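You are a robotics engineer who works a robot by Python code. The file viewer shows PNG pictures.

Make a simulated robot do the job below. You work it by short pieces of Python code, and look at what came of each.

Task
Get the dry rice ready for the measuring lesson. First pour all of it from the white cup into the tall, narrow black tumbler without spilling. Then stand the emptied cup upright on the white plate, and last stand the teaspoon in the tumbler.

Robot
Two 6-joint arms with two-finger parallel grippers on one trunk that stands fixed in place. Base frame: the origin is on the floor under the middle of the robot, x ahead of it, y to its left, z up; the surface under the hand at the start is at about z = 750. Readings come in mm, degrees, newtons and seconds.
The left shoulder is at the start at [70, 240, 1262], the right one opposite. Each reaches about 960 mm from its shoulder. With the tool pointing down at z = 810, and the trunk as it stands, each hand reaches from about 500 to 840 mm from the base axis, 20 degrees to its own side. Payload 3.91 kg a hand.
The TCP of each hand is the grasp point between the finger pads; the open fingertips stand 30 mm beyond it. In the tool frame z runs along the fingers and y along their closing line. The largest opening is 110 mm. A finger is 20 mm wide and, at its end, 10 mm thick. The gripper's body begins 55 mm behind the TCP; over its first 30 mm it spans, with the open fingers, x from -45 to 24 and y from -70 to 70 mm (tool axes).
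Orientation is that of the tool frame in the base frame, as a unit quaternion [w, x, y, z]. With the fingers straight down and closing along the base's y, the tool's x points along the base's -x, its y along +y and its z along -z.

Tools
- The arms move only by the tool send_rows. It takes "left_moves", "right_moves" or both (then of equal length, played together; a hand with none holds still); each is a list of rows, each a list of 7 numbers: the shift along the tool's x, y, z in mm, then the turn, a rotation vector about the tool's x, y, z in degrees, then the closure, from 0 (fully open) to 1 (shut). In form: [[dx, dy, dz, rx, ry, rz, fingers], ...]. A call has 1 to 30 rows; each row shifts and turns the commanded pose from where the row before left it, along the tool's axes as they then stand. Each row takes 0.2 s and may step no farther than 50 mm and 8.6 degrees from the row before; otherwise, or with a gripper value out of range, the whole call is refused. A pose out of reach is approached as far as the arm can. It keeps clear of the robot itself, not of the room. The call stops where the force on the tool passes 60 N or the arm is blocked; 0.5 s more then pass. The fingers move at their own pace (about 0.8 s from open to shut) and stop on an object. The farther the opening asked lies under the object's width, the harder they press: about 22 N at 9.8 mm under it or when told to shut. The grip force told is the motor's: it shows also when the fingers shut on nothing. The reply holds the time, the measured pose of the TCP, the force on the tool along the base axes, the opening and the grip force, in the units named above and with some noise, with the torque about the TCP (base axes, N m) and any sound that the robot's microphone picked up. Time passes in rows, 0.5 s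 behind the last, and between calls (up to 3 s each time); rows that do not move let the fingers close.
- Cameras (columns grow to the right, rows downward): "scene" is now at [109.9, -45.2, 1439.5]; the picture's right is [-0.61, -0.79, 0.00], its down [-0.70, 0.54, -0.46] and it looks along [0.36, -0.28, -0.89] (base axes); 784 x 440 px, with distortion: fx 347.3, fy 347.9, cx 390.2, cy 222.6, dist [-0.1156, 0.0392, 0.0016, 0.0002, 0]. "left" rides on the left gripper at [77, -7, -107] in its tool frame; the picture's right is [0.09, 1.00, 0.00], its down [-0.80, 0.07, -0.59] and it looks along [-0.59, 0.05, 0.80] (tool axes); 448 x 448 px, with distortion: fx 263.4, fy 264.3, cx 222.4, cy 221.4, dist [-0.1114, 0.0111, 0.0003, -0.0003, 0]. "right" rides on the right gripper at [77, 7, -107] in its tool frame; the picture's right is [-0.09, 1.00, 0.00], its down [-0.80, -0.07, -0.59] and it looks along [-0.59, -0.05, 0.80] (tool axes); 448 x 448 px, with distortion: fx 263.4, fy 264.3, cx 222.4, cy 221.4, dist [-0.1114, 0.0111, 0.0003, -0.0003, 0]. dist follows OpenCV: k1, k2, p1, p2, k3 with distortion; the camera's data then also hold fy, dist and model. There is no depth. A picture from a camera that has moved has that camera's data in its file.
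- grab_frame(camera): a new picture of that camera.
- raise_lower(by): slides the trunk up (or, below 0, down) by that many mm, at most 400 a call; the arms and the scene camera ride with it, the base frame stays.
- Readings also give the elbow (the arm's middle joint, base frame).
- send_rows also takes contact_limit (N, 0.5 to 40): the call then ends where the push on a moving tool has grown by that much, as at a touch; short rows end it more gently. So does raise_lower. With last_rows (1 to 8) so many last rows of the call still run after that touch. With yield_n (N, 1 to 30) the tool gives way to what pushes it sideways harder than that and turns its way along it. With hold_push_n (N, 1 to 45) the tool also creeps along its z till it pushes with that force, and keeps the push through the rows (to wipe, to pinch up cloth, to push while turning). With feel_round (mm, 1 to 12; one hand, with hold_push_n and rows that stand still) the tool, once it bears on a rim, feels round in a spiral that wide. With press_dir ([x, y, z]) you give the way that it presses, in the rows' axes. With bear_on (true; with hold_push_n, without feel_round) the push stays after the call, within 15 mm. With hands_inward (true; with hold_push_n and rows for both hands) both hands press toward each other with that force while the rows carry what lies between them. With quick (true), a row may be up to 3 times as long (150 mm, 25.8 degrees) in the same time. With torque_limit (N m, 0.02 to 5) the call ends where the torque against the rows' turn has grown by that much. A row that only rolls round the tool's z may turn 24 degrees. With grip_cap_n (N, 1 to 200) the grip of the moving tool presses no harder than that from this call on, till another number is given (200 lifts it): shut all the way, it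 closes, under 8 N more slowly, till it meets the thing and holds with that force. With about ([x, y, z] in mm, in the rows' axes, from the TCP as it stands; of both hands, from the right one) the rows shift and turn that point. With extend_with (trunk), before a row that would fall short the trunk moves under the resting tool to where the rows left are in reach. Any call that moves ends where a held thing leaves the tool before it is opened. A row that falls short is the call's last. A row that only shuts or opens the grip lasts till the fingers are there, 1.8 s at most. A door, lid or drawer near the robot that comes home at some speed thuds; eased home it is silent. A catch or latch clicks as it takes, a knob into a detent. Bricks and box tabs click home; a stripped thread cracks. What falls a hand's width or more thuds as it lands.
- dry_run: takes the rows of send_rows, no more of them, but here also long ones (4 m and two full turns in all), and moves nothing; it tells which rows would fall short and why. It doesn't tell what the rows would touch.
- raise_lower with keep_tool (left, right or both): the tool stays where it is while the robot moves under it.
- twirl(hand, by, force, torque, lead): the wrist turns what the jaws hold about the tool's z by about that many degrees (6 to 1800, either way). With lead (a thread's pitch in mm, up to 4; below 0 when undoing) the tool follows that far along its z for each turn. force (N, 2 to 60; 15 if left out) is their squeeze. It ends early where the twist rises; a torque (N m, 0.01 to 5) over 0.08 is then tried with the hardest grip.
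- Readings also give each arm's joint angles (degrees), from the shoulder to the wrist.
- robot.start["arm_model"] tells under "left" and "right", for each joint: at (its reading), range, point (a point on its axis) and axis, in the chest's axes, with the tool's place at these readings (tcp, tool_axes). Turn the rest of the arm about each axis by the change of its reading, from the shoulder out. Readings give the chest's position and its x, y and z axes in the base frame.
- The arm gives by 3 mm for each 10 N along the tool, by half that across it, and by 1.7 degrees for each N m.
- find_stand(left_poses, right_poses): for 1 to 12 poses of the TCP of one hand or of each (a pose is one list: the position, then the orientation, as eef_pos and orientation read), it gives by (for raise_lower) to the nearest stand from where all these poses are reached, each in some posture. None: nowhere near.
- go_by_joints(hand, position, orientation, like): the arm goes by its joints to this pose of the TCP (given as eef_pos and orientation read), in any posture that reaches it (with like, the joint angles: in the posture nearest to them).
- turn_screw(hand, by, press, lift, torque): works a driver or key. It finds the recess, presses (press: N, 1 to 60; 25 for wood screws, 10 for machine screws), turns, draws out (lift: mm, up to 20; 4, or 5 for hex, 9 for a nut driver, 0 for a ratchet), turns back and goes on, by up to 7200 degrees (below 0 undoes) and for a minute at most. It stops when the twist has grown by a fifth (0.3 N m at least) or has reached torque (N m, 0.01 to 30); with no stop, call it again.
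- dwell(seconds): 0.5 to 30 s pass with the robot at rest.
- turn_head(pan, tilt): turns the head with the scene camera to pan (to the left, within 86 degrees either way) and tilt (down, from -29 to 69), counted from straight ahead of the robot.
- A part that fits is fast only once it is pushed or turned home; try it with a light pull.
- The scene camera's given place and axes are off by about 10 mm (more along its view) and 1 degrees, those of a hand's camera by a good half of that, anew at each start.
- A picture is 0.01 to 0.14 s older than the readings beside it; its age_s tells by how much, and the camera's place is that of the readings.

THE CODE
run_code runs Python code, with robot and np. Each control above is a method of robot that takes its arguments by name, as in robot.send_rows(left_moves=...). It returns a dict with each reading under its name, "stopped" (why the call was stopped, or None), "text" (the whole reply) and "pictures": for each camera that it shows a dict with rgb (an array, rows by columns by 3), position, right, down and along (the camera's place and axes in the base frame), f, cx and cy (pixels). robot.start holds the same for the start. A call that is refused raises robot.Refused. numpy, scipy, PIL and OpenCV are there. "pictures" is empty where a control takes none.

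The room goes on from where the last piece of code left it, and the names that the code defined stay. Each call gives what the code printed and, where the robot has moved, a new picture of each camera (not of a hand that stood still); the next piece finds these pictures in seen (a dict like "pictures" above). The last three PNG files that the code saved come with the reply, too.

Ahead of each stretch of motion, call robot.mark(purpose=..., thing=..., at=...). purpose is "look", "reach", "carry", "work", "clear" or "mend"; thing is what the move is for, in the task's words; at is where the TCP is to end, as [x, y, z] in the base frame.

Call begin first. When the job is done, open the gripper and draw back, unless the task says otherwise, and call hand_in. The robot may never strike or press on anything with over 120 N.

Request:
begin()

```text
The code runs in /workdir/runs/start0.
time_s: 0.0
left_eef_pos: [724.5, 239.2, 849.7]
left_orientation: [-0.001, 0.0, 1.0, 0.0]
left_ft_force: [0.4, 0.2, 0.4]
left_torque: [-0.01, -0.01, -0.01]
left_gripper_width: 110.1
left_finger_force: 0.1
left_joint angles: [43.5, 0.0, 0.0, 59.7, 0.1, -103.1, 0.0]
left_elbow: [367.4, 237.9, 975.9]
right_eef_pos: [365.4, -472.2, 1234.4]
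right_orientation: [-0.001, 0.001, 1.0, 0.0]
right_ft_force: [0.1, -0.3, -0.4]
right_torque: [0.01, -0.04, 0.0]
right_gripper_width: 109.8
right_finger_force: 0.1
right_joint angles: [25.3, 95.6, 0.0, 122.8, 108.6, -108.2, 34.5]
right_elbow: [74.8, -648.5, 1308.2]
trunk travel left (down, up): [-757.0, 183.0]
chest position: [4.4, -1.3, 1261.4]
chest axes: [[1.0, 0.0, -0.0028], [0.0, 1.0, 0.0014], [0.0028, -0.0014, 1.0]]
head pan, tilt: [-37.6, 62.6]
at 0 s; pictures: scene, right, left
```

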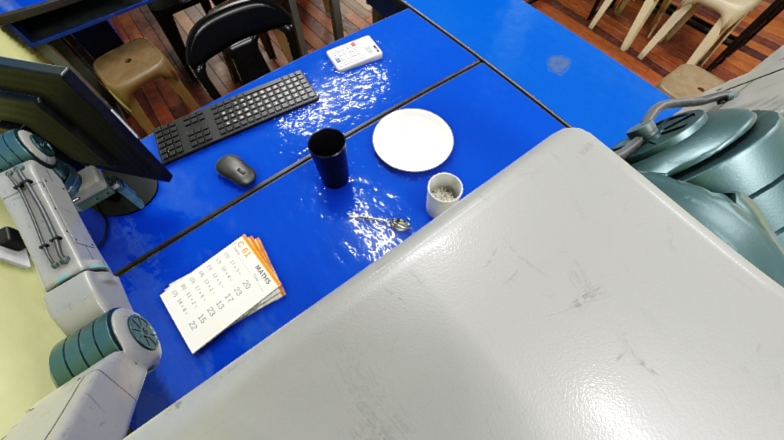

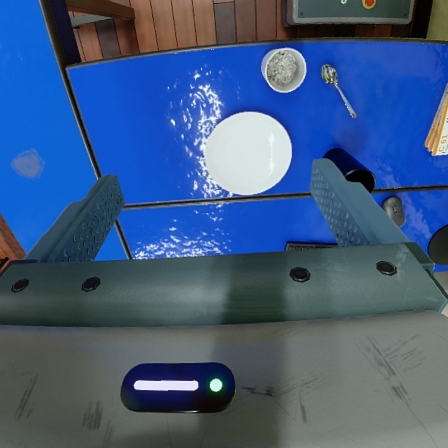

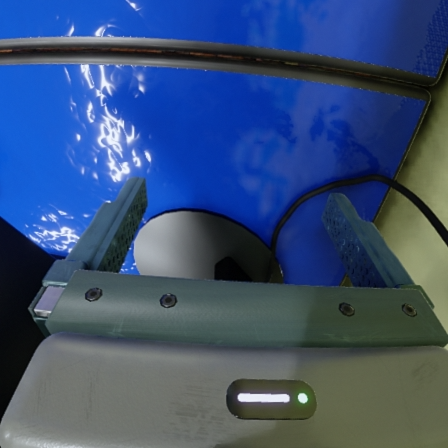

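```python
import cv2, json
from PIL import Image
s=robot.start
print(s.keys())
for k,v in s['pictures'].items():
    print(k,{a:b for a,b in v.items() if a!='rgb'})
print(s['arm_model'])
def crop(p,box,sc,name):
    im=Image.fromarray(p['rgb']).crop(box)
    im=im.resize((int(im.width*sc),int(im.height*sc)),Image.BICUBIC)
    im.save(name)
P0=s['pictures']
crop(P0['scene'],(290,90,490,260),5,'a.png')
crop(P0['right'],(190,30,400,220),5,'b.png')
```

```text
dict_keys(['stopped', 'text', 'time_s', 'left_eef_pos', 'left_orientation', 'left_ft_force', 'left_torque', 'left_gripper_width', 'left_finger_force', 'left_joint angles', 'left_elbow', 'right_eef_pos', 'right_orientation', 'right_ft_force', 'right_torque', 'right_gripper_width', 'right_finger_force', 'right_joint angles', 'right_elbow', 'trunk travel left (down, up)', 'chest position', 'chest axes', 'head pan, tilt', 'pictures', 'arm_model'])
scene {'position': array([ 109.9,  -45.2, 1439.5]), 'right': array([-6.104e-01, -7.921e-01,  6.000e-04]), 'down': array([-0.7044,  0.5425, -0.4577]), 'along': array([ 0.3622, -0.2798, -0.8891]), 'f': 347.3, 'cx': 390.2, 'cy': 222.6, 'fy': 347.9, 'dist': array([-0.1156,  0.0392,  0.0016,  0.0002,  0.    ]), 'model': 'radial', 'age_s': 0.029}
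right {'position': array([ 288.6, -465.6, 1339.8]), 'right': array([8.88e-02, 9.96e-01, 8.00e-04]), 'down': array([ 0.8015, -0.0719,  0.5937]), 'along': array([ 0.5914, -0.0521, -0.8047]), 'f': 263.4, 'cx': 222.4, 'cy': 221.4, 'fy': 264.3, 'dist': array([-0.1114,  0.0111,  0.0003, -0.0003,  0.    ]), 'model': 'radial', 'age_s': 0.028}
left {'position': array([648.1, 232. , 956. ]), 'right': array([-0.0878,  0.9961,  0.001 ]), 'down': array([0.802 , 0.0702, 0.5932]), 'along': array([ 0.5908,  0.0529, -0.8051]), 'f': 263.4, 'cx': 222.4, 'cy': 221.4, 'fy': 264.3, 'dist': array([-0.1114,  0.0111,  0.0003, -0.0003,  0.    ]), 'model': 'radial', 'age_s': 0.04}
{'left': {'at': [43.46, 0.05, 0.0, 59.7, 0.06, -103.07, -0.01], 'range': [[-66.0, 170.0], [-23.0, 147.0], [0.0, 0.0], [2.0, 144.0], [-164.0, 164.0], [-115.0, 115.0], [-172.0, 172.0]], 'point': [[66.5, 167.6, 0.6], [66.5, 241.8, 0.5], [151.4, 241.8, -88.5], [363.9, 241.7, -282.5], [480.6, 241.8, -275.4], [718.8, 242.0, -218.9], [719.0, 241.9, -273.9]], 'axis': [[0.0, -1.0, 0.0014], [0.7239, 0.001, 0.6899], [0.0, 0.0, 0.0], [0.0006, -1.0, 0.0008], [-0.9731, -0.0007, -0.2305], [0.0003, -1.0, 0.0018], [-0.0045, 0.0018, 1.0]], 'slides': [False, False, False, False, False, False, False], 'tcp': [719.6, 241.6, -408.9], 'tool_axes': [[-1.0, -0.0001, -0.0045], [-0.0001, 1.0, -0.0018], [0.0045, -0.0018, -1.0]]}, 'right': {'at': [25.35, 95.56, 0.0, 122.76, 108.65, -108.17, 34.5], 'range': [[-66.0, 170.0], [-23.0, 147.0], [0.0, 0.0], [2.0, 144.0], [-164.0, 164.0], [-115.0, 115.0], [-172.0, 172.0]], 'point': [[66.5, -164.0, 1.1], [66.5, -238.2, 1.2], [61.4, -360.6, 12.1], [67.5, -646.2, 46.2], [166.6, -600.9, 88.6], [357.9, -468.9, 165.4], [358.1, -469.0, 110.4]], 'axis': [[0.0, -1.0, 0.0014], [-0.9025, -0.0006, -0.4306], [0.0, 0.0,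 0.0], [-0.4286, 0.0981, 0.8982], [0.7815, 0.539, 0.314], [0.5666, -0.824, 0.0043], [0.0044, -0.0022, -1.0]], 'slides': [False, False, False, False, False, False, False], 'tcp': [358.7, -469.3, -24.6], 'tool_axes': [[-1.0, -0.0002, -0.0044], [-0.0002, 1.0, -0.0022], [0.0044, -0.0022, -1.0]]}}
at 0 s; pictures: a.png, b.png
```

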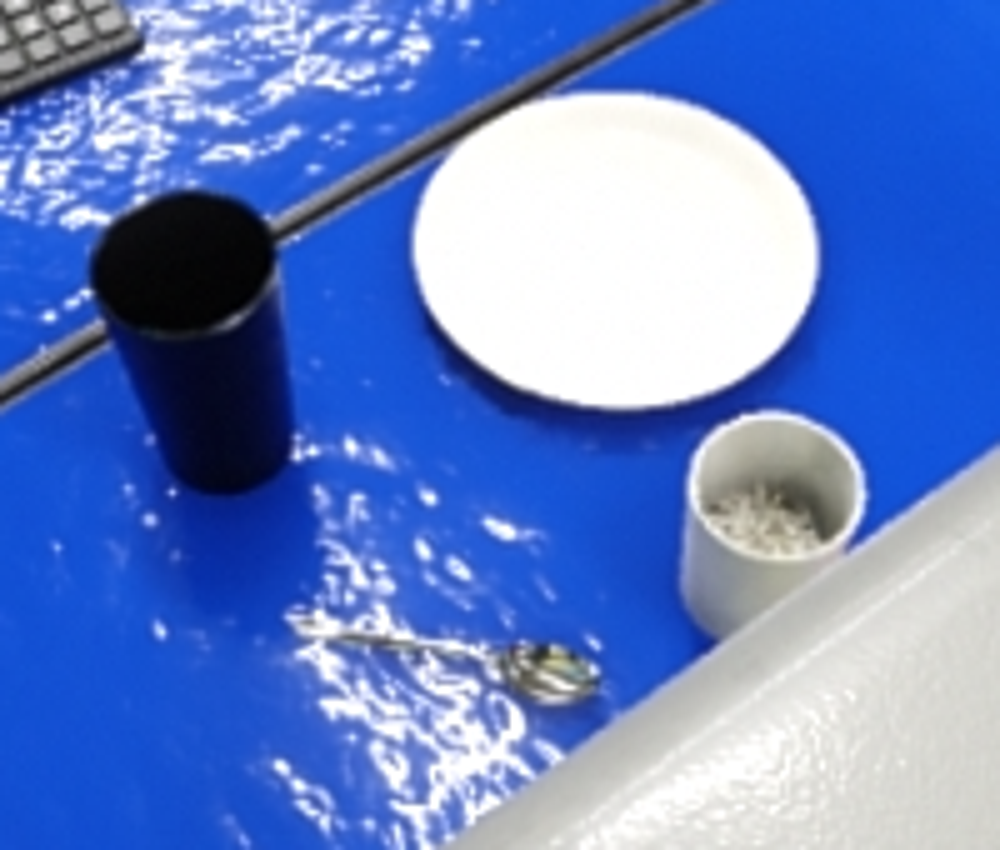

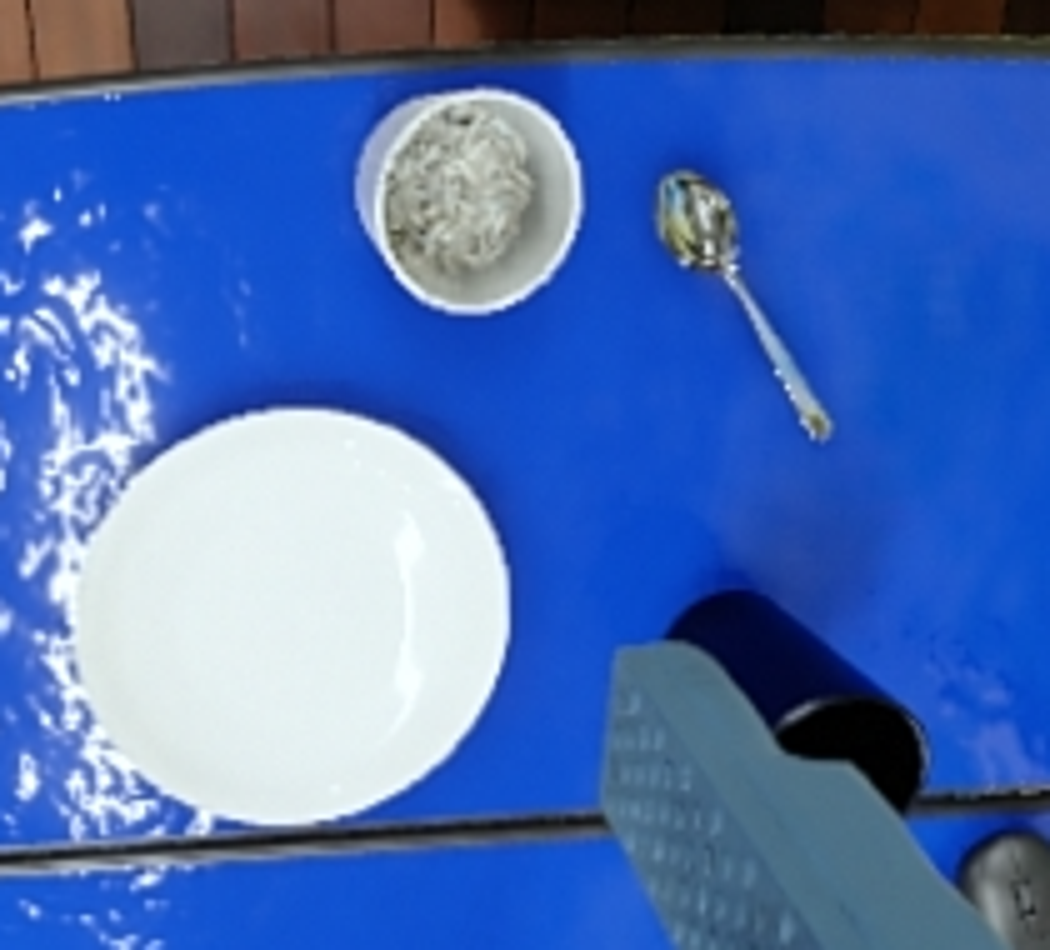

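```python
from scipy.optimize import least_squares
from scipy.spatial.transform import Rotation as Rot
def K(p): return np.array([[p['f'],0,p['cx']],[0,p['fy'],p['cy']],[0,0,1.]])
def Rc(p):
    M=np.array([p['right'],p['down'],p['along']],float).T
    u,_,vt=np.linalg.svd(M); return u@vt
def ray(p,uv):
    uv=np.array(uv,float).reshape(-1,1,2)
    n=cv2.undistortPointsIter(uv,K(p),np.array(p['dist']),None,None,(3,100,1e-9)).reshape(-1,2)
    d=np.c_[n,np.ones(len(n))]@Rc(p).T
    return d/np.linalg.norm(d,axis=1)[:,None]
def onz(p,uv,z):
    d=ray(p,uv); o=np.array(p['position']); return o+d*((z-o[2])/d[:,2])[:,None]
def proj(p,X):
    X=np.array(X,float).reshape(-1,3); c=(X-np.array(p['position']))@Rc(p)
    return cv2.projectPoints(c,np.zeros(3),np.zeros(3),K(p),np.array(p['dist'],float))[0].reshape(-1,2)
def tri(obs):
    A=np.zeros((3,3));b=np.zeros(3);L=[]
    for p,uv in obs:
        d=ray(p,uv)[0];M=np.eye(3)-np.outer(d,d);A+=M;b+=M@p['position'];L.append((M,p['position']))
    X=np.linalg.solve(A,b);return X,[round(float(np.linalg.norm(M@(X-o))),1) for M,o in L]
def un(pts,box,sc): return (np.array(pts,float)+.5)/sc-.5+np.array(box[:2])
def grab(cam,n=6):
    ps=[robot.grab_frame(camera=cam)['pictures'][cam] for i in range(n)]
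    p=dict(ps[-1]);p['rgb']=np.mean([q['rgb'] for q in ps],0).astype(np.uint8)
    for k in ['position','right','down','along']: p[k]=np.mean([q[k] for q in ps],0)
    return p
np.set_printoptions(precision=2,suppress=True,linewidth=150)
S=P0['scene'];R=P0['right']
bs=(290,90);br=(190,30)
def circ(P):
    A=np.c_[2*P[:,:2],np.ones(len(P))];x=np.linalg.lstsq(A,(P[:,:2]**2).sum(1),rcond=None)[0]
    return np.array([x[0],x[1],np.sqrt(x[2]+x[0]**2+x[1]**2)])
cupS=un([(688,480),(715,427),(770,409),(830,432),(865,492),(840,547),(782,563),(720,538)],bs,5)
cupR=un([(375,200),(405,122),(480,88),(555,118),(584,195),(550,280),(470,316),(402,282)],br,5)
plS=un([(412,245),(460,140),(610,91),(760,150),(820,262),(760,368),(620,409),(480,360)],bs,5)
plR=un([(75,615),(135,470),(300,406),(450,465),(510,605),(445,757),(290,825),(140,768)],br,5)
tuS=un([(90,272),(120,215),(195,189),(255,208),(278,252),(245,315),(175,338),(112,318)],bs,5)
tuR=un([(775,728),(800,705),(850,697),(900,715),(928,760),(915,800)],br,5)
for nm,a,b,zs in [('cup',cupS,cupR,[810,820,830,840,850]),('plate',plS,plR,[750,760,770,780]),('tumb',tuS,tuR,[860,880,890,900,910,920])]:
    for z in zs: print(nm,z,circ(onz(S,a,z)),circ(onz(R,b,z)))
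print(tri([(S,un([(290,622)],bs,5)),(R,un([(826,440)],br,5))]))
print(tri([(S,un([(602,682)],bs,5)),(R,un([(676,172)],br,5))]))
print(tri([(S,[(480,61)]),(R,[(112,206)])]))
```

```text
cup 810 [ 363.49 -390.81   38.86] [ 349.88 -355.56   38.64]
cup 820 [ 359.46 -385.32   38.24] [ 348.73 -357.63   37.91]
cup 830 [ 355.43 -379.83   37.63] [ 347.57 -359.71   37.18]
cup 840 [ 351.41 -374.34   37.01] [ 346.41 -361.79   36.45]
cup 850 [ 347.38 -368.85   36.39] [ 345.26 -363.86   35.72]
plate 750 [ 550.43 -458.01  105.44] [ 536.38 -426.27  104.15]
plate 760 [ 544.04 -452.03  103.91] [ 532.18 -426.94  102.38]
plate 770 [ 537.65 -446.04  102.38] [ 527.98 -427.61  100.62]
plate 780 [ 531.26 -440.05  100.85] [ 523.78 -428.27   98.85]
tumb 860 [ 584.94 -237.99   41.21] [ 576.61 -207.38   42.62]
tumb 880 [ 568.54 -231.33   39.79] [ 564.6  -218.14   40.85]
tumb 890 [ 560.34 -228.     39.07] [ 558.6  -223.52   39.96]
tumb 900 [ 552.15 -224.68   38.36] [ 552.6  -228.9    39.07]
tumb 910 [ 543.95 -221.35   37.65] [ 546.59 -234.29   38.18]
tumb 920 [ 535.75 -218.02   36.94] [ 540.59 -239.67   37.29]
(array([ 454.54, -193.78,  773.85]), [0.1, 0.1])
(array([ 343.5 , -277.12,  790.62]), [0.8, 0.8])
(array([ 625.11, -774.59,  790.61]), [5.5, 5.5])
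at 0 s; pictures: none, as the robot has not moved
```

```python
AM=s['arm_model']['right']
CH=np.array(s['chest position']);CA=np.array(s['chest axes']).T
def fk(q,dz=0,full=False):
    Rr=np.eye(3);t=np.zeros(3);pts=[]
    for i in range(7):
        ax=np.array(AM['axis'][i]);p=np.array(AM['point'][i])
        pts.append(Rr@p+t)
        if np.linalg.norm(ax)<.5: continue
        Ri=Rot.from_rotvec(ax/np.linalg.norm(ax)*np.radians(q[i]-AM['at'][i])).as_matrix()
        t=t+Rr@(p-Ri@p);Rr=Rr@Ri
    P=CA@(Rr@np.array(AM['tcp'])+t)+CH+[0,0,dz];M=CA@Rr@np.array(AM['tool_axes']).T
    if full: return P,M,np.array(pts)@CA.T+CH+[0,0,dz]
    return P,M
idx=[0,1,3,4,5,6];rg=np.array(AM['range'])[idx]
def ik(P,M,q0,dz=0):
    def f(x):
        q=np.zeros(7);q[idx]=x;p,m=fk(q,dz)
        return np.r_[p-P,Rot.from_matrix(m@M.T).as_rotvec()*300]
    r=least_squares(f,np.clip(np.array(q0)[idx],rg[:,0]+.01,rg[:,1]-.01),bounds=(rg[:,0],rg[:,1]))
    q=np.zeros(7);q[idx]=r.x;return q,np.linalg.norm(r.fun)
def ori(yaw,al):
    y=np.radians(yaw);a=np.radians(al);h=np.array([np.cos(y),np.sin(y),0]);u=np.array([0,0,1.])
    z=np.cos(a)*h-np.sin(a)*u;x=np.sin(a)*h+np.cos(a)*u
    return np.array([x,np.cross(z,x),z]).T
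def q2m(q): return Rot.from_quat([q[1],q[2],q[3],q[0]]).as_matrix()
def m2q(M):
    q=Rot.from_matrix(M).as_quat();return [q[3],q[0],q[1],q[2]]
print(fk(AM['at'],full=True))
def interp(P0,M0,P1,M1,n):
    rv=Rot.from_matrix(M1@M0.T).as_rotvec()
    return [(P0+(P1-P0)*t,Rot.from_rotvec(rv*t).as_matrix()@M0) for t in np.arange(1,n+1)/n]
Ps=np.array(s['right_eef_pos']);Ms=q2m(s['right_orientation'])
for yaw in [45,60,75,90,105]:
    print('yaw',yaw)
    q=np.array(AM['at']);P,M=Ps,Ms
    for nm,P1,M1 in [('grasp',[348,-360,810],ori(yaw,28)),('pre',[555-60*np.cos(np.radians(yaw)),-225-60*np.sin(np.radians(yaw)),910],ori(yaw,28+45)),('90',[555,-260,940],ori(yaw,118)),('130',[555,-230,950],ori(yaw,158))]:
        e=0
        for p,m in interp(P,M,np.array(P1,float),M1,8):
            q,ee=ik(p,m,q);e=max(e,ee)
        P,M=p,m
        print(nm,q.round(0),round(e,1),fk(q,full=True)[2][[3,5]].round(0).tolist())
```

```text
(array([ 363.03, -470.57, 1235.14]), array([[-1., -0.,  0.],
       [-0.,  1., -0.],
       [-0., -0., -1.]]), array([[  70.9 , -165.3 , 1262.08],
       [  70.9 , -239.5 , 1262.08],
       [  65.83, -361.92, 1272.82],
       [  72.03, -647.56, 1306.51],
       [ 171.25, -602.32, 1348.69],
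       [ 362.76, -470.43, 1425.14],
       [ 362.81, -470.45, 1370.14]]))
yaw 45
grasp [-42.  55.   0. 113. 125. -21.  87.] 62.0 [[-69.0, -577.0, 1075.0], [229.0, -479.0, 899.0]]
pre [  14.   15.    0.  116.   29. -115.  149.] 0.0 [[183.0, -342.0, 881.0], [473.0, -307.0, 1092.0]]
90 [  23.  -14.    0.   95.  -49. -115.  113.] 117.2 [[244.0, -142.0, 903.0], [573.0, -144.0, 1050.0]]
130 [  22.  -22.    0.   86.  -97. -115.   88.] 131.6 [[233.0, -87.0, 917.0], [580.0, -71.0, 1016.0]]
yaw 60
grasp [-36.  56.   0. 107. 123. -39.  84.] 44.7 [[-48.0, -579.0, 1064.0], [264.0, -505.0, 899.0]]
pre [  16.   17.    0.  112.   35. -115.  136.] 1.8 [[198.0, -360.0, 891.0], [497.0, -326.0, 1091.0]]
90 [  23.  -15.    0.   97.  -53. -115.   97.] 87.6 [[242.0, -136.0, 904.0], [564.0, -142.0, 1065.0]]
130 [  25.  -21.    0.   83.  -95. -115.   84.] 80.9 [[248.0, -90.0, 923.0], [595.0, -67.0, 1016.0]]
yaw 75
grasp [-28.  53.   0. 102. 118. -59.  82.] 27.6 [[-26.0, -568.0, 1035.0], [305.0, -522.0, 899.0]]
pre [  18.   18.    0.  107.   39. -115.  121.] 10.6 [[213.0, -369.0, 899.0], [521.0, -342.0, 1086.0]]
90 [  23.  -14.    0.  100.  -52. -115.   82.] 73.4 [[242.0, -137.0, 903.0], [556.0, -148.0, 1079.0]]
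130 [  26.  -22.    0.   82.  -94. -113.   79.] 43.2 [[253.0, -86.0, 928.0], [601.0, -60.0, 1021.0]]
yaw 90
grasp [-19.  49.   0.  97. 111. -79.  80.] 15.1 [[2.0, -547.0, 999.0], [348.0, -528.0, 899.0]]
pre [  21.   18.    0.  101.   41. -115.  105.] 24.5 [[229.0, -369.0, 906.0], [545.0, -353.0, 1078.0]]
90 [  22.  -14.    0.  103.  -49. -115.   68.] 64.7 [[241.0, -143.0, 901.0], [546.0, -158.0, 1093.0]]
130 [ 20. -23.   0.  89. -92. -99.  72.] 18.4 [[221.0, -79.0, 915.0], [567.0, -69.0, 1018.0]]
yaw 105
grasp [-10.  43.   0.  93. 103. -97.  77.] 6.3 [[37.0, -521.0, 965.0], [391.0, -522.0, 899.0]]
pre [  23.   17.    0.   96.   40. -115.   88.] 41.7 [[246.0, -360.0, 911.0], [570.0, -355.0, 1068.0]]
90 [  22.  -12.    0.  107.  -44. -115.   55.] 59.2 [[238.0, -154.0, 897.0], [531.0, -173.0, 1106.0]]
130 [ 15. -23.   0.  97. -87. -83.  63.] 34.5 [[185.0, -79.0, 902.0], [527.0, -89.0, 1015.0]]
at 0 s; pictures: none, as the robot has not moved
```

```python
def cupframe(psi,th):
    y=np.radians(psi);t=np.radians(th);h=np.array([np.cos(y),np.sin(y),0]);u=np.array([0,0,1.])
    a=np.sin(t)*h+np.cos(t)*u;f=np.cos(t)*h-np.sin(t)*u
    return np.array([f,np.cross(a,f),a]).T
def pourpose(T,psi,th,al,phi=0,hg=30,rc=37.5,back=12,up=10):
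    C=cupframe(psi,th);h=cupframe(psi,0)[:,0]
    lip=np.array(T,float)-back*h+[0,0,up]
    return lip-C@np.array([rc,0,hg]),C@ori(phi,al)
T=[555,-225,895]
for dz in [0,80,130,175]:
  for psi in [75,90,105,120,135]:
    for al in [25]:
        q=np.array([20,18,0,101,41,-100,105.]);mm=1e9;Q=[];e=0
        for th in [30,15,0,15,30,45,60,75,90,105,120,135,145]:
            q,ee=ik(*pourpose(T,psi,th,al,back=12+max(0,70-th)*.7),q,dz);e=max(e,ee);Q.append(q)
        Q=np.array(Q)[2:]
        mar=np.minimum(Q[:,idx]-rg[:,0],rg[:,1]-Q[:,idx]).min(0)
        print(dz,psi,al,'err',round(e),'margin',mar.round(0),'first',Q[0].round(0),'last',Q[-1].round(0))
crop(S,(0,40,260,300),4,'a.png')
```

```text
0 75 25 err 79 margin [72.  1. 36. 59.  0. 50.] first [  6.  35.   0.  91.  98. -79. 102.] last [  25.  -22.    0.   76. -105. -112.   81.]
0 90 25 err 66 margin [84.  0. 40. 60.  0. 67.] first [ 18.  30.   0.  77.  94. -99.  93.] last [  20.  -23.    0.   83. -104.  -96.   77.]
0 105 25 err 56 margin [79.  0. 38. 64.  0. 83.] first [  29.   25.    0.   63.   86. -115.   82.] last [  13.  -23.    0.   92. -100.  -78.   73.]
0 120 25 err 69 margin [71.  0. 34. 71.  0. 99.] first [  33.   21.    0.   57.   78. -115.   73.] last [  5. -23.   0. 102. -93. -60.  65.]
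0 135 25 err 277 margin [95.  3.  0. 55.  0. 48.] first [  64.   13.    0.    2.   40. -115.   34.] last [  50.  -20.    0.    2. -109.  -94.  124.]
80 75 25 err 29 margin [72.  3. 43. 67.  0. 57.] first [  6.  30.   0.  80.  95. -80.  91.] last [  24.  -20.    0.   65.  -97. -113.   94.]
80 90 25 err 16 margin [82.  0. 45. 62.  0. 74.] first [ 18.  26.   0.  65.  89. -98.  82.] last [  16.  -23.    0.   75. -102.  -96.   88.]
80 105 25 err 16 margin [76.  0. 44. 62.  0. 88.] first [  31.   22.    0.   48.   77. -112.   69.] last [  10.  -23.    0.   83. -102.  -79.   84.]
80 120 25 err 19 margin [68.  0.  4. 65.  0. 93.] first [  55.   17.    0.    6.   52. -115.   40.] last [  2. -23.   0.  92. -99. -60.  79.]
80 135 25 err 244 margin [103.   5.   0.  49.   0.  40.] first [  59.   13.    0.    2.   39. -115.   31.] last [  43.  -18.    0.    2. -115.  -90.  132.]
130 75 25 err 0 margin [73.  5. 48. 71.  1. 62.] first [  7.  27.   0.  71.  93. -80.  84.] last [  25.  -18.    0.   56.  -92. -113.  102.]
130 90 25 err 0 margin [82.  2. 50. 65.  4. 76.] first [ 20.  24.   0.  55.  86. -97.  73.] last [ 17. -21.   0.  67. -99. -97.  96.]
130 105 25 err 0 margin [75.  0. 32. 61.  5. 81.] first [  35.   20.    0.   34.   71. -109.   58.] last [   9.  -23.    0.   77. -103.  -80.   91.]
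130 120 25 err 16 margin [68.  0.  4. 61.  3. 85.] first [  52.   16.    0.    6.   52. -111.   38.] last [   2.  -23.    0.   86. -103.  -62.   87.]
130 135 25 err 46 margin [62.  2.  4. 66.  0. 91.] first [  55.   13.    0.    6.   40. -115.   31.] last [ -4. -21.   0.  94. -98. -44.  81.]
175 75 25 err 0 margin [74.  6. 43. 72.  2. 60.] first [ 10.  24.   0.  62.  92. -80.  77.] last [  28.  -17.    0.   45.  -87. -113.  112.]
175 90 25 err 0 margin [81.  4. 42. 67. 10. 68.] first [ 23.  22.   0.  44.  82. -96.  65.] last [ 19. -19.   0.  58. -97. -98. 104.]
175 105 25 err 3 margin [76.  2.  4. 62. 12. 74.] first [  46.   19.    0.    6.   63. -102.   41.] last [  10.  -21.    0.   69. -102.  -81.   98.]
175 120 25 err 38 margin [69.  2.  4. 60.  9. 78.] first [  49.   16.    0.    6.   51. -106.   36.] last [   3.  -21.    0.   78. -104.  -63.   94.]
175 135 25 err 67 margin [63.  4.  4. 62.  5. 81.] first [  52.   12.    0.    6.   40. -110.   29.] last [  -3.  -19.    0.   86. -102.  -46.   91.]
at 0 s; pictures: a.png
```

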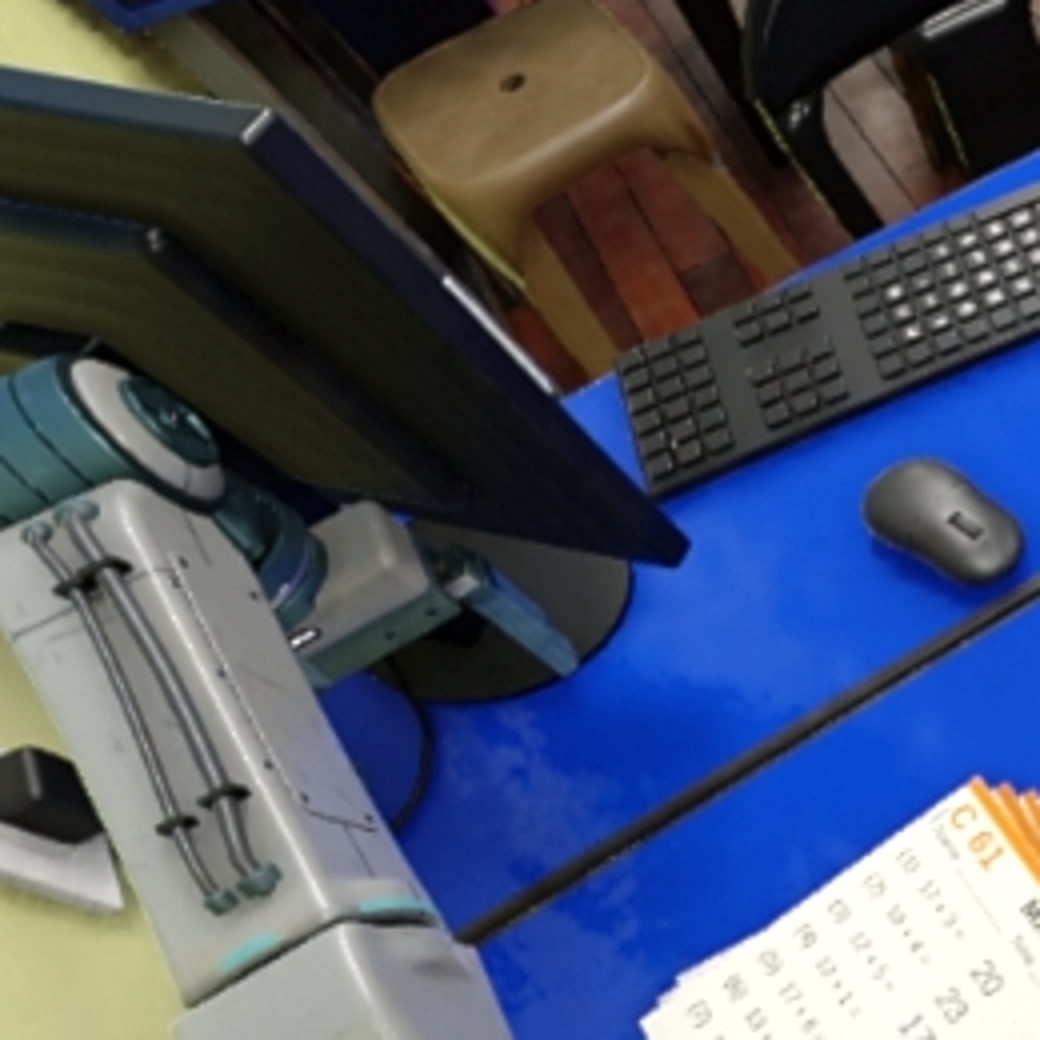

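```python
for dz in [0,60,120,160]:
  for psi in [120,135,150,165,180,-120,-90]:
    for al in [30]:
        q=np.array([30,0,0,70,10,-100,0 if psi>0 else -90.]);Q=[];e=0
        for th in [45,60,75,90,105,120,135,145]:
            q,ee=ik(*pourpose(T,psi,th,al,back=12+max(0,70-th)*.7),q,dz);e=max(e,ee);Q.append(q)
        Q=np.array(Q)
        mar=np.minimum(Q[:,idx]-rg[:,0],rg[:,1]-Q[:,idx]).min(0)
        print(dz,psi,al,'err',round(e),'margin',mar.round(0),'first',Q[0].round(0),'last',Q[-1].round(0))
for psi in [90,105,135,165,180]:
    poses=[list(np.r_[[348,-360,810],m2q(ori(90,30))])]
    for th in [45,60,90,120,140]:
        p,m=pourpose(T,psi,th,30,back=12+max(0,70-th)*.7);poses.append(list(np.r_[p,m2q(m)]))
    print(psi,robot.find_stand(right_poses=[[float(v) for v in p] for p in poses])['text'])
```

```text
0 120 30 err 55 margin [ 70.   0.  35.  64.   0. 100.] first [  28.   15.    0.   88.   33. -115.   68.] last [   4.  -23.    0.  100. -100.  -58.   72.]
0 135 30 err 66 margin [ 64.   0.  30.  75.   0. 110.] first [  32.   11.    0.   81.   25. -115.   50.] last [ -2. -23.   0. 109. -89. -41.  62.]
0 150 30 err 73 margin [ 59.   0.  25.  96.   0. 129.] first [  36.    6.    0.   74.   16. -115.   33.] last [ -7. -23.   0. 115. -68. -29.  43.]
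0 165 30 err 75 margin [ 57.   8.  22. 131.   0. 156.] first [  40.    2.    0.   68.    7. -115.   16.] last [ -9. -15.   0. 119. -33. -25.  16.]
0 180 30 err 75 margin [ 56.  19.  20. 161.   0. 168.] first [  41.   -2.    0.   66.   -1. -115.    1.] last [-10.  -3.   0. 121.   1. -26.  -4.]
0 -120 30 err 50 margin [ 69.   4.  34.  63.   0. 103.] first [  28.  -19.    0.   88.  -36. -115.  -68.] last [  3.  26.   0. 103. 101. -57. -69.]
0 -90 30 err 60 margin [83.  0. 40. 56.  0. 69.] first [  22.  -23.    0.   99.  -42. -115. -103.] last [ 17.  23.   0.  86. 108. -93. -77.]
60 120 30 err 22 margin [68.  0. 40. 59.  0. 90.] first [  27.   12.    0.   83.   27. -115.   65.] last [   2.  -23.    0.   93. -105.  -59.   82.]
60 135 30 err 29 margin [62.  0. 35. 65.  0. 97.] first [  31.    9.    0.   77.   21. -115.   48.] last [ -4. -23.   0. 101. -99. -42.  75.]
60 150 30 err 34 margin [ 57.   3.  31.  81.   0. 110.] first [  34.    6.    0.   71.   13. -115.   31.] last [ -9. -20.   0. 108. -83. -27.  62.]
60 165 30 err 36 margin [ 55.  11.  28. 116.   0. 137.] first [  37.    2.    0.   67.    6. -115.   16.] last [-11. -12.   0. 111. -48. -18.  35.]
60 180 30 err 36 margin [ 54.  20.  27. 161.   0. 168.] first [  38.   -2.    0.   66.   -1. -115.    1.] last [-12.  -3.   0. 113.   1. -16.  -4.]
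60 -120 30 err 16 margin [67.  7. 39. 61.  0. 93.] first [  27.  -16.    0.   82.  -30. -115.  -64.] last [  1.  23.   0.  96. 103. -59. -79.]
60 -90 30 err 24 margin [82.  2. 44. 59.  0. 74.] first [  19.  -21.    0.   94.  -37. -112.  -98.] last [ 16.  20.   0.  78. 105. -95. -86.]
120 120 30 err 0 margin [68.  0. 46. 55.  4. 81.] first [  26.   11.    0.   78.   24. -111.   62.] last [   2.  -23.    0.   85. -109.  -62.   91.]
120 135 30 err 0 margin [62.  2. 42. 58.  2. 84.] first [  30.    8.    0.   72.   18. -113.   46.] last [  -4.  -21.    0.   93. -106.  -44.   88.]
120 150 30 err 0 margin [57.  6. 38. 67.  1. 90.] first [  32.    5.    0.   68.   12. -114.   30.] last [ -9. -17.   0.  99. -97. -28.  82.]
120 165 30 err 0 margin [ 55.  12.  35.  88.   1. 106.] first [  34.    2.    0.   65.    6. -114.   15.] last [-11. -10.   0. 102. -76. -14.  66.]
120 180 30 err 0 margin [ 54.  20.  34. 161.   1. 167.] first [  35.   -1.    0.   64.   -1. -114.    1.] last [-12.  -2.   0. 104.   3.  -7.  -5.]
120 -120 30 err 0 margin [67.  9. 45. 59.  4. 83.] first [  26.  -14.    0.   76.  -26. -111.  -61.] last [  1.  20.   0.  87. 105. -61. -89.]
120 -90 30 err 0 margin [82.  4. 49. 62.  3. 77.] first [  17.  -19.    0.   88.  -34. -105.  -94.] last [ 17.  18.   0.  68. 102. -96. -95.]
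160 120 30 err 0 margin [69.  2. 51. 54.  9. 75.] first [  25.   10.    0.   73.   22. -106.   60.] last [   3.  -21.    0.   78. -110.  -64.   97.]
160 135 30 err 0 margin [62.  4. 47. 54.  8. 76.] first [  29.    8.    0.   67.   17. -107.   44.] last [  -4.  -19.    0.   86. -110.  -46.   96.]
160 150 30 err 0 margin [58.  8. 43. 58.  7. 78.] first [  32.    5.    0.   62.   11. -108.   29.] last [  -8.  -15.    0.   92. -106.  -29.   94.]
160 165 30 err 0 margin [55. 14. 41. 64.  7. 80.] first [  34.    2.    0.   59.    5. -108.   15.] last [ -11.   -9.    0.   96. -100.  -14.   92.]
160 180 30 err 0 margin [ 54.  21.  40. 129.   7. 135.] first [  35.   -1.    0.   58.   -1. -108.    1.] last [-12.  -2.   0.  97.  35.  -0. -37.]
160 -120 30 err 0 margin [68. 10. 50. 58. 10. 76.] first [  25.  -13.    0.   71.  -25. -105.  -58.] last [  2.  18.   0.  80. 106. -63. -96.]
160 -90 30 err 0 margin [81.  6. 54. 64.  9. 70.] first [  16.  -17.    0.   84.  -32. -100.  -91.] last [  18.   17.    0.   60.  100.  -97. -102.]
90 by: None
105 by: None
135 by: None
165 by: None
180 by: None
at 0 s; pictures: scene
```

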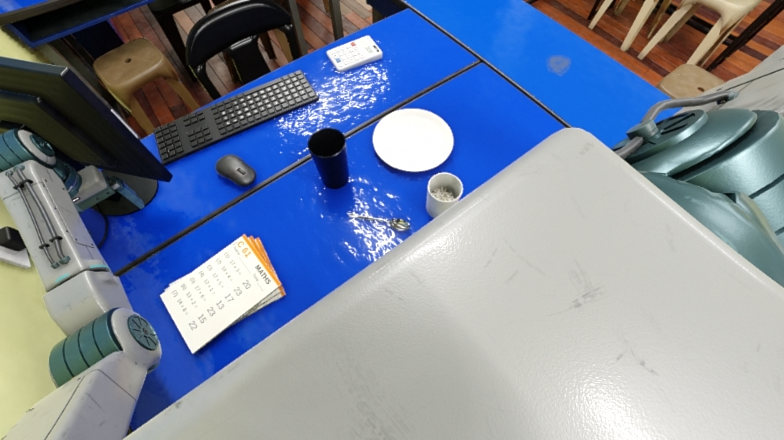

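```python
def fs(pms):
    return robot.find_stand(right_poses=[[float(v) for v in np.r_[p,m2q(m)]] for p,m in pms])['by']
import time;t0=time.time()
for yaw in [0,30,60,90,120]: print('grasp',yaw,[fs([([348,-360,810],ori(yaw,al))]) for al in (15,30)])
for psi in [75,90,135,180,-120,-90]:
    print(psi,[(th,fs([pourpose(T,psi,th,30,back=12+max(0,70-th)*.7)])) for th in [30,45,60,75,90,105,120,140]],time.time()-t0)
```

```text
grasp 0 [0.0, 0.0]
grasp 30 [0.0, 0.0]
grasp 60 [0.0, 0.0]
grasp 90 [0.0, 0.0]
grasp 120 [-200.0, 0.0]
75 [(30, 0.0), (45, 100.0), (60, 100.0), (75, None), (90, None), (105, None), (120, None), (140, -500.0)] 1.4814400672912598
90 [(30, 0.0), (45, 100.0), (60, 100.0), (75, 100.0), (90, 100.0), (105, None), (120, None), (140, -700.0)] 2.098886013031006
135 [(30, None), (45, 100.0), (60, 100.0), (75, 100.0), (90, 0.0), (105, None), (120, None), (140, -700.0)] 2.755129098892212
180 [(30, None), (45, None), (60, 100.0), (75, 0.0), (90, 0.0), (105, 0.0), (120, 0.0), (140, 0.0)] 3.39546799659729
-120 [(30, None), (45, None), (60, 100.0), (75, 100.0), (90, 0.0), (105, 0.0), (120, 0.0), (140, 0.0)] 4.1954615116119385
-90 [(30, None), (45, None), (60, 100.0), (75, 100.0), (90, 100.0), (105, 0.0), (120, 0.0), (140, 0.0)] 4.860896825790405
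at 0 s; pictures: scene
```

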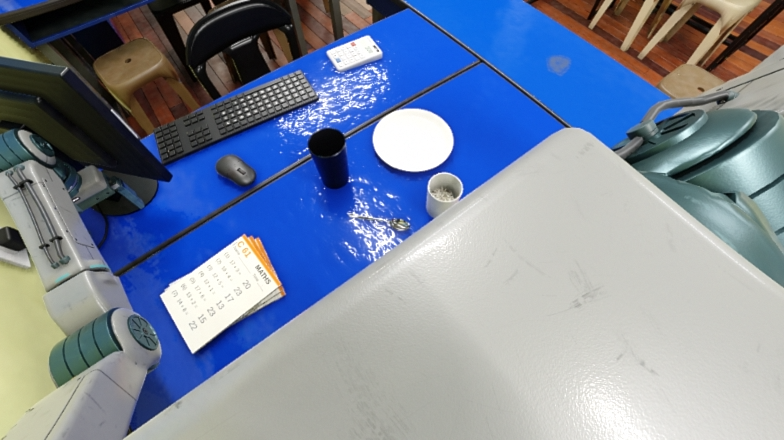

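```python
S0=grab('scene',10);R0=grab('right',10);L0=grab('left',3)
def over(p,sets,box=None,sc=2,name='a.png',gam=1.0):
    im=p['rgb']
    if gam!=1: im=((im/255.)**gam*255).astype(np.uint8)
    if box is None: box=(0,0,im.shape[1],im.shape[0])
    im=cv2.resize(np.ascontiguousarray(im[box[1]:box[3],box[0]:box[2]]),None,fx=sc,fy=sc,interpolation=cv2.INTER_CUBIC)
    cols=[(255,0,0),(0,255,0),(255,255,0),(255,0,255),(0,255,255)]
    for i,X in enumerate(sets):
        X=np.array(X,float)
        uv=proj(p,X) if X.shape[-1]==3 else X
        for u in (uv-np.array(box[:2])+.5)*sc-.5:
            if np.all(np.abs(u)<5000): cv2.circle(im,(int(round(u[0])),int(round(u[1]))),1,cols[i%5],-1)
    Image.fromarray(im).save(name)
r=robot.grab_frame(camera='right');print(r.keys())
tips=np.array([[x,y,z] for x in (-10,0,10) for y in (-65,-55,55,65) for z in (30,)]+[[x,y,z] for x in (-10,10) for y in (-55,55) for z in (20,10,0,-10,-20,-30)]+[[24,y,-55] for y in range(-70,71,10)])
over(R0,[tips@Ms.T+Ps],(0,120,448,340),3,'a.png')
print('stand',onz(S0,[(158,185),(118,215),(95,200),(140,165)],755))
for z in [800,830,860]: print(z,onz(S0,[(170,181),(100,169)],z))
for z in [1100,1150,1200]: print(z,onz(S0,[(62,74),(0,63)],z))
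print('standL',circ(onz(L0,[(135,250),(150,222),(190,209),(240,225),(275,260)],762)))
over(S0,[],(290,110,370,200),10,'b.png',gam=.5)
for psi in [175,180,190,200]:
    print(psi,fs([pourpose(T,psi,th,30,back=12+max(0,70-th)*.7) for th in [60,75,90,105,120,140]]))
```

```text
dict_keys(['stopped', 'text', 'taken', 'pictures'])
stand [[823.09 130.73 755.  ]
 [803.15 242.29 755.  ]
 [885.03 278.8  755.  ]
 [916.63 149.21 755.  ]]
800 [[768.31  91.61 800.  ]
 [918.81 223.33 800.  ]]
830 [[737.43  85.19 830.  ]
 [880.86 210.73 830.  ]]
860 [[706.54  78.78 860.  ]
 [842.91 198.14 860.  ]]
1100 [[ 776.01   97.93 1100.  ]
 [ 865.08  170.49 1100.  ]]
1150 [[ 677.91   76.85 1150.  ]
 [ 753.86  138.72 1150.  ]]
1200 [[ 579.81   55.77 1200.  ]
 [ 642.64  106.96 1200.  ]]
standL [854.23 229.19  74.16]
175 100.0
180 100.0
190 100.0
200 100.0
at 0 s; pictures: scene, a.png, b.png
```

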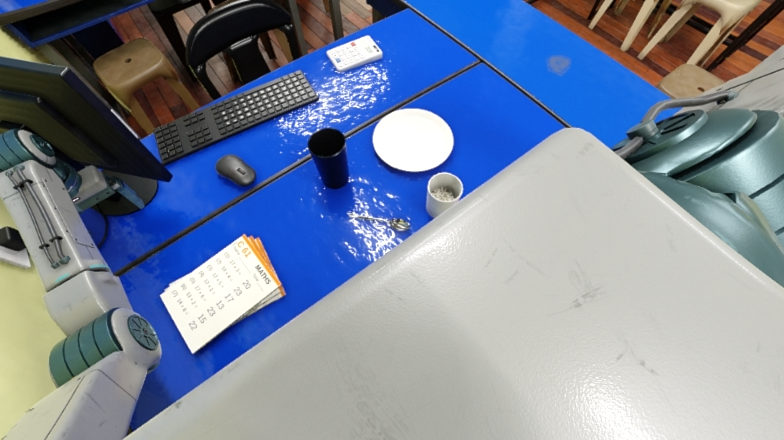

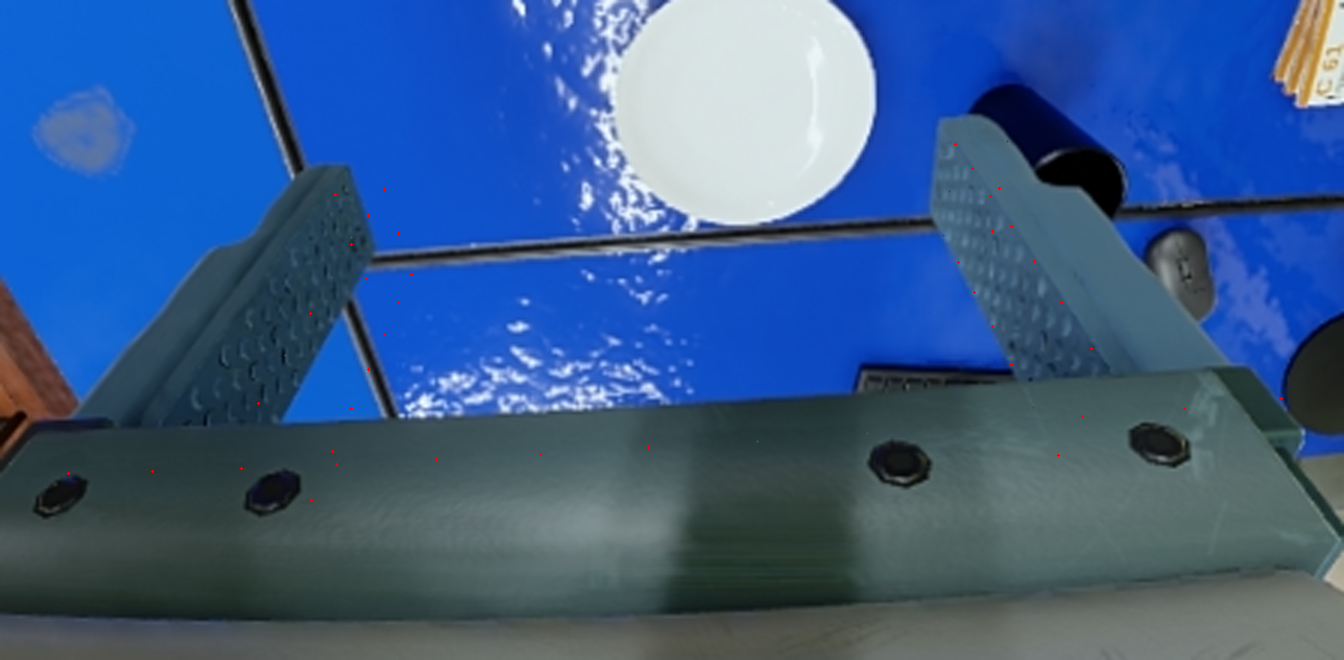

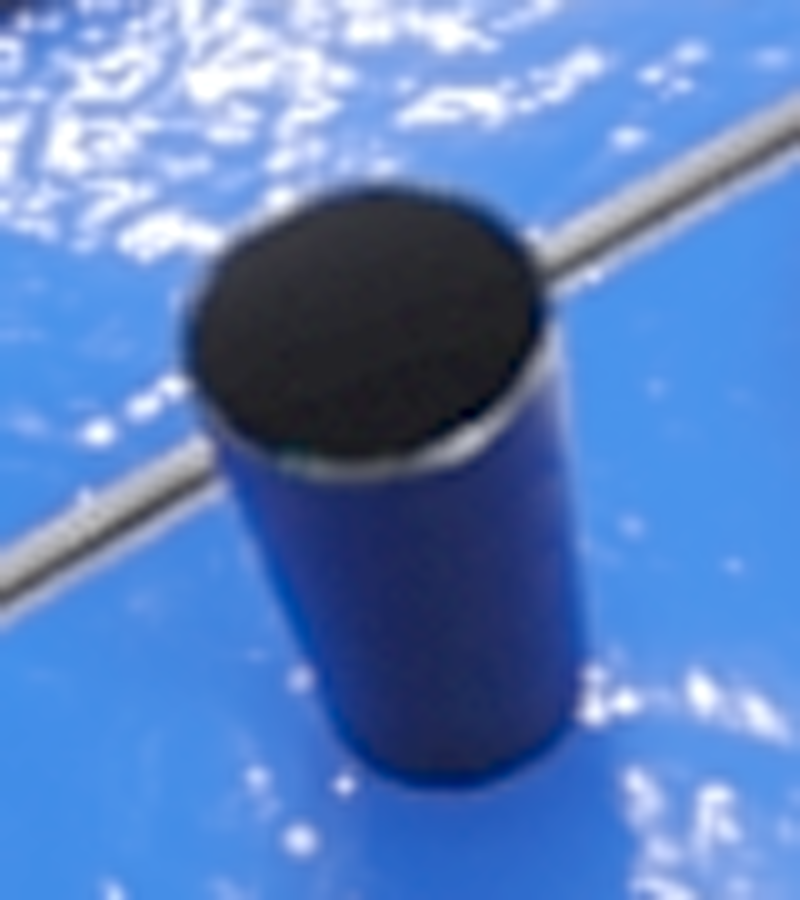

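```python
last=dict(s)
def cur(): return np.array(last['right_eef_pos'],float),q2m(last['right_orientation'])
def torows(path,g,start=None):
    P,M=start if start else cur();rows=[]
    gs=g if np.ndim(g) else [g]*len(path)
    for (p,m),gg in zip(path,gs):
        rows.append([float(v) for v in np.r_[M.T@(p-P),np.degrees(Rot.from_matrix(M.T@m).as_rotvec()),gg]]);P,M=p,m
    return rows
def ease(n,k=3):
    w=np.minimum(np.minimum(np.arange(1,n+1),np.arange(n,0,-1))/k,1);return np.cumsum(w)/w.sum()
from scipy.interpolate import PchipInterpolator
from scipy.spatial.transform import RotationSpline, Slerp
def plan(wps,vs=30,vr=7,k=3,start=None):
    W=[start if start else cur()]+[(np.array(p,float),m) for p,m in wps]
    d=[max(np.linalg.norm(b[0]-a[0])/vs,np.degrees(Rot.from_matrix(b[1]@a[1].T).magnitude())/vr,1e-3) for a,b in zip(W,W[1:])]
    t=np.r_[0,np.cumsum(d)];n=int(np.ceil(t[-1]))+k-1
    tt=np.minimum(ease(n,k)*t[-1],t[-1])
    pp=PchipInterpolator(t,[w[0] for w in W])(tt);mm=Slerp(t,Rot.from_matrix([w[1] for w in W]))(tt).as_matrix()
    return list(zip(pp,mm))
def DZ(): return last['chest position'][2]-CH[2]
def chk(path,q=None,dz=None,every=3):
    q=np.array(last['right_joint angles']) if q is None else q;dz=DZ() if dz is None else dz
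    for i,(p,m) in enumerate(path):
        q,e=ik(p,m,q,dz)
        if i%every==0 or i==len(path)-1 or e>.5: print(i,p.round(0),q.round(0),round(e,1))
    return q
def show(r):
    print({k:r[k] for k in r if k.startswith('right_') or k in('stopped','time_s','chest position')})
    for l in r['text'].split('\n'):
        if not l.startswith(('left_','right_','time_s','trunk','chest','head')): print('  >',l)
def go(path,g,start=None,**kw):
    global last
    rows=torows(path,g,start)
    for i in range(0,len(rows),30):
        r=robot.send_rows(right_moves=rows[i:i+30],**kw);last=r
        if r['stopped']: break
    show(r);P,M=cur();print('miss',P-path[-1][0],np.degrees(Rot.from_matrix(M@path[-1][1].T).as_rotvec()))
    return r
W1=([372,-462,1060],ori(105,48));W2=([360,-428,870],ori(100,30))
p1=plan([W1],vs=30,vr=7.5);q=chk(p1);p2=plan([W2],start=p1[-1]);chk(p2,q)
print(robot.dry_run(right_moves=torows(p1+p2,0))['text'])
```

```text
0 [ 366. -472. 1230.] [  23.   97.    0.  122.  109. -106.   36.] 0.0
2 [ 366. -470. 1205.] [  23.   90.    0.  120.  110. -111.   47.] 1.4
3 [ 367. -470. 1191.] [  20.   90.    0.  119.  111. -110.   52.] 3.6
4 [ 368. -469. 1176.] [  16.   90.    0.  117.  113. -108.   56.] 6.2
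5 [ 368. -468. 1162.] [  13.   90.    0.  116.  115. -106.   61.] 9.0
6 [ 369. -467. 1147.] [  10.   90.    0.  114.  117. -103.   65.] 11.9
7 [ 369. -466. 1133.] [   7.   90.    0.  112.  118. -101.   69.] 15.0
8 [ 370. -465. 1118.] [  4.  90.   0. 111. 120. -98.  72.] 18.1
9 [ 370. -465. 1104.] [  0.  90.   0. 109. 123. -95.  75.] 21.1
10 [ 371. -464. 1089.] [ -3.  90.   0. 108. 125. -92.  78.] 24.1
11 [ 371. -463. 1075.] [ -7.  90.   0. 106. 127. -89.  81.] 26.8
12 [ 372. -462. 1065.] [ -9.  90.   0. 105. 129. -87.  82.] 28.4
13 [ 372. -462. 1060.] [-10.  90.   0. 105. 130. -86.  83.] 29.2
0 [ 371. -460. 1051.] [-12.  90.   0. 104. 131. -84.  82.] 28.0
1 [ 370. -457. 1033.] [-16.  90.   0. 104. 132. -82.  79.] 24.9
2 [ 369. -452. 1006.] [-21.  90.   0. 104. 134. -77.  75.] 18.0
3 [ 367. -447.  979.] [-26.  90.   0. 103. 137. -74.  71.] 8.7
6 [ 362. -433.  897.] [-16.  65.   0.  97. 121. -87.  77.] 0.0
8 [ 360. -428.  870.] [-14.  59.   0.  93. 118. -90.  76.] 0.0
right hand would fall short: row 4, 6, 8, 10 (row 4: joint 5 at its end (1 is at the shoulder); short by 15.0 mm and 7.0 degrees; another posture of the arm reaches the last pose; with extend_with the robot looks for a place from which the rows are in reach)
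at 0 s; pictures: scene
```

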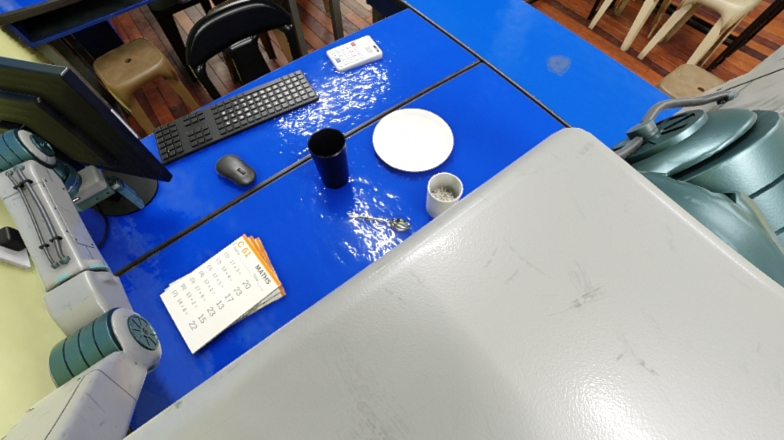

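```python
CAMP=Ms.T@(R0['position']-Ps);CAMR=Ms.T@Rc(R0);print(CAMP,CAMR.T)
def vcam(P,M):
    p=dict(R0);p['position']=P+M@CAMP;A=M@CAMR;p['right'],p['down'],p['along']=A.T;return p
W2=(np.array([362,-440,880.]),ori(100,30))
qp,e=ik(*W2,[-14,59,0,93,118,-90,76]);print(qp,e)
q0=np.array(AM['at'])
objs=[[348,-360,840],[555,-225,895],[555,-225,755],[460,-190,755],[345,-280,755],[530,-430,770]]
for t in [.2,.3,.4,.5,.6,.7,.8,1]:
    q=q0+(qp-q0)*t;P,M=fk(q)
    print(t,q.round(0),P.round(0),M[:,2],proj(vcam(P,M),objs).round(0).tolist())
```

```text
[  77.02    6.45 -105.25] [[-0.09  1.   -0.  ]
 [-0.8  -0.07 -0.6 ]
 [-0.59 -0.05  0.8 ]]
[-14.25  61.18   0.    92.56 119.75 -90.03  74.92] 5.030344269525409e-13
0.2 [  17.   89.    0.  117.  111. -105.   43.] [ 390. -464. 1176.] [-0.09  0.22 -0.97] [[238.0, 80.0], [345.0, 180.0], [309.0, 160.0], [318.0, 113.0], [267.0, 67.0], [221.0, 182.0]]
0.3 [  13.   85.    0.  114.  112. -103.   47.] [ 399. -461. 1144.] [-0.13  0.32 -0.94] [[219.0, 90.0], [346.0, 178.0], [303.0, 164.0], [305.0, 115.0], [246.0, 75.0], [216.0, 199.0]]
0.4 [  10.   82.    0.  111.  113. -101.   51.] [ 405. -458. 1110.] [-0.17  0.42 -0.89] [[204.0, 103.0], [351.0, 175.0], [302.0, 169.0], [296.0, 119.0], [229.0, 87.0], [217.0, 219.0]]
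0.5 [  6.  78.   0. 108. 114. -99.  55.] [ 408. -455. 1075.] [-0.19  0.51 -0.84] [[194.0, 118.0], [362.0, 171.0], [306.0, 174.0], [291.0, 123.0], [218.0, 100.0], [226.0, 240.0]]
0.6 [  2.  75.   0. 105. 115. -97.  59.] [ 407. -452. 1037.] [-0.21  0.6  -0.77] [[189.0, 133.0], [378.0, 161.0], [316.0, 177.0], [291.0, 126.0], [211.0, 114.0], [242.0, 259.0]]
0.7 [ -2.  71.   0. 102. 116. -95.  63.] [ 402. -450.  999.] [-0.21  0.68 -0.71] [[190.0, 146.0], [399.0, 143.0], [331.0, 175.0], [295.0, 127.0], [210.0, 127.0], [268.0, 276.0]]
0.8 [ -6.  68.   0.  99. 118. -94.  67.] [ 393. -447.  960.] [-0.2   0.74 -0.64] [[196.0, 155.0], [425.0, 114.0], [352.0, 167.0], [304.0, 123.0], [214.0, 137.0], [304.0, 288.0]]
1 [-14.  61.   0.  93. 120. -90.  75.] [ 362. -440.  880.] [-0.15  0.85 -0.5 ] [[222.0, 144.0], [476.0, 4.0], [404.0, 117.0], [328.0, 91.0], [234.0, 138.0], [422.0, 277.0]]
at 0 s; pictures: none, as the robot has not moved
```

```python
views=[dict(cam='scene',p=S0,P=Ps,M=Ms),dict(cam='right',p=R0,P=Ps,M=Ms)]
def snap(cam='right',n=6):
    p=grab(cam,n);P,M=cur();views.append(dict(cam=cam,p=p,P=P,M=M));
    if cam=='right': print('view',len(views)-1,'cam in tool',M.T@(p['position']-P))
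    return p
qm=q0+(qp-q0)*.6;Pm,Mm=fk(qm)
robot.mark(purpose='reach',thing='white cup',at=[348,-362,812])
last=robot.go_by_joints(hand='right',position=[float(v) for v in Pm],orientation=[float(v) for v in m2q(Mm)],like=[float(v) for v in qm]);show(last)
R1=snap();S1=snap('scene')
over(R1,[],(130,60,448,260),4,'a.png')
```

```text
{'stopped': None, 'time_s': 2.6, 'right_eef_pos': [407.4, -452.7, 1038.3], 'right_orientation': [-0.212, 0.323, 0.884, 0.262], 'right_ft_force': [-1.0, 0.9, -0.2], 'right_torque': [0.0, -0.02, -0.04], 'right_gripper_width': 109.8, 'right_finger_force': 0.1, 'right_joint angles': [0.5, 76.4, 0.0, 105.4, 116.4, -95.6, 58.4], 'right_elbow': [90.7, -639.9, 1167.3], 'chest position': [4.5, -1.3, 1261.3]}
view 2 cam in tool [  76.85    7.34 -106.86]
at 3 s; pictures: scene, right, a.png
```

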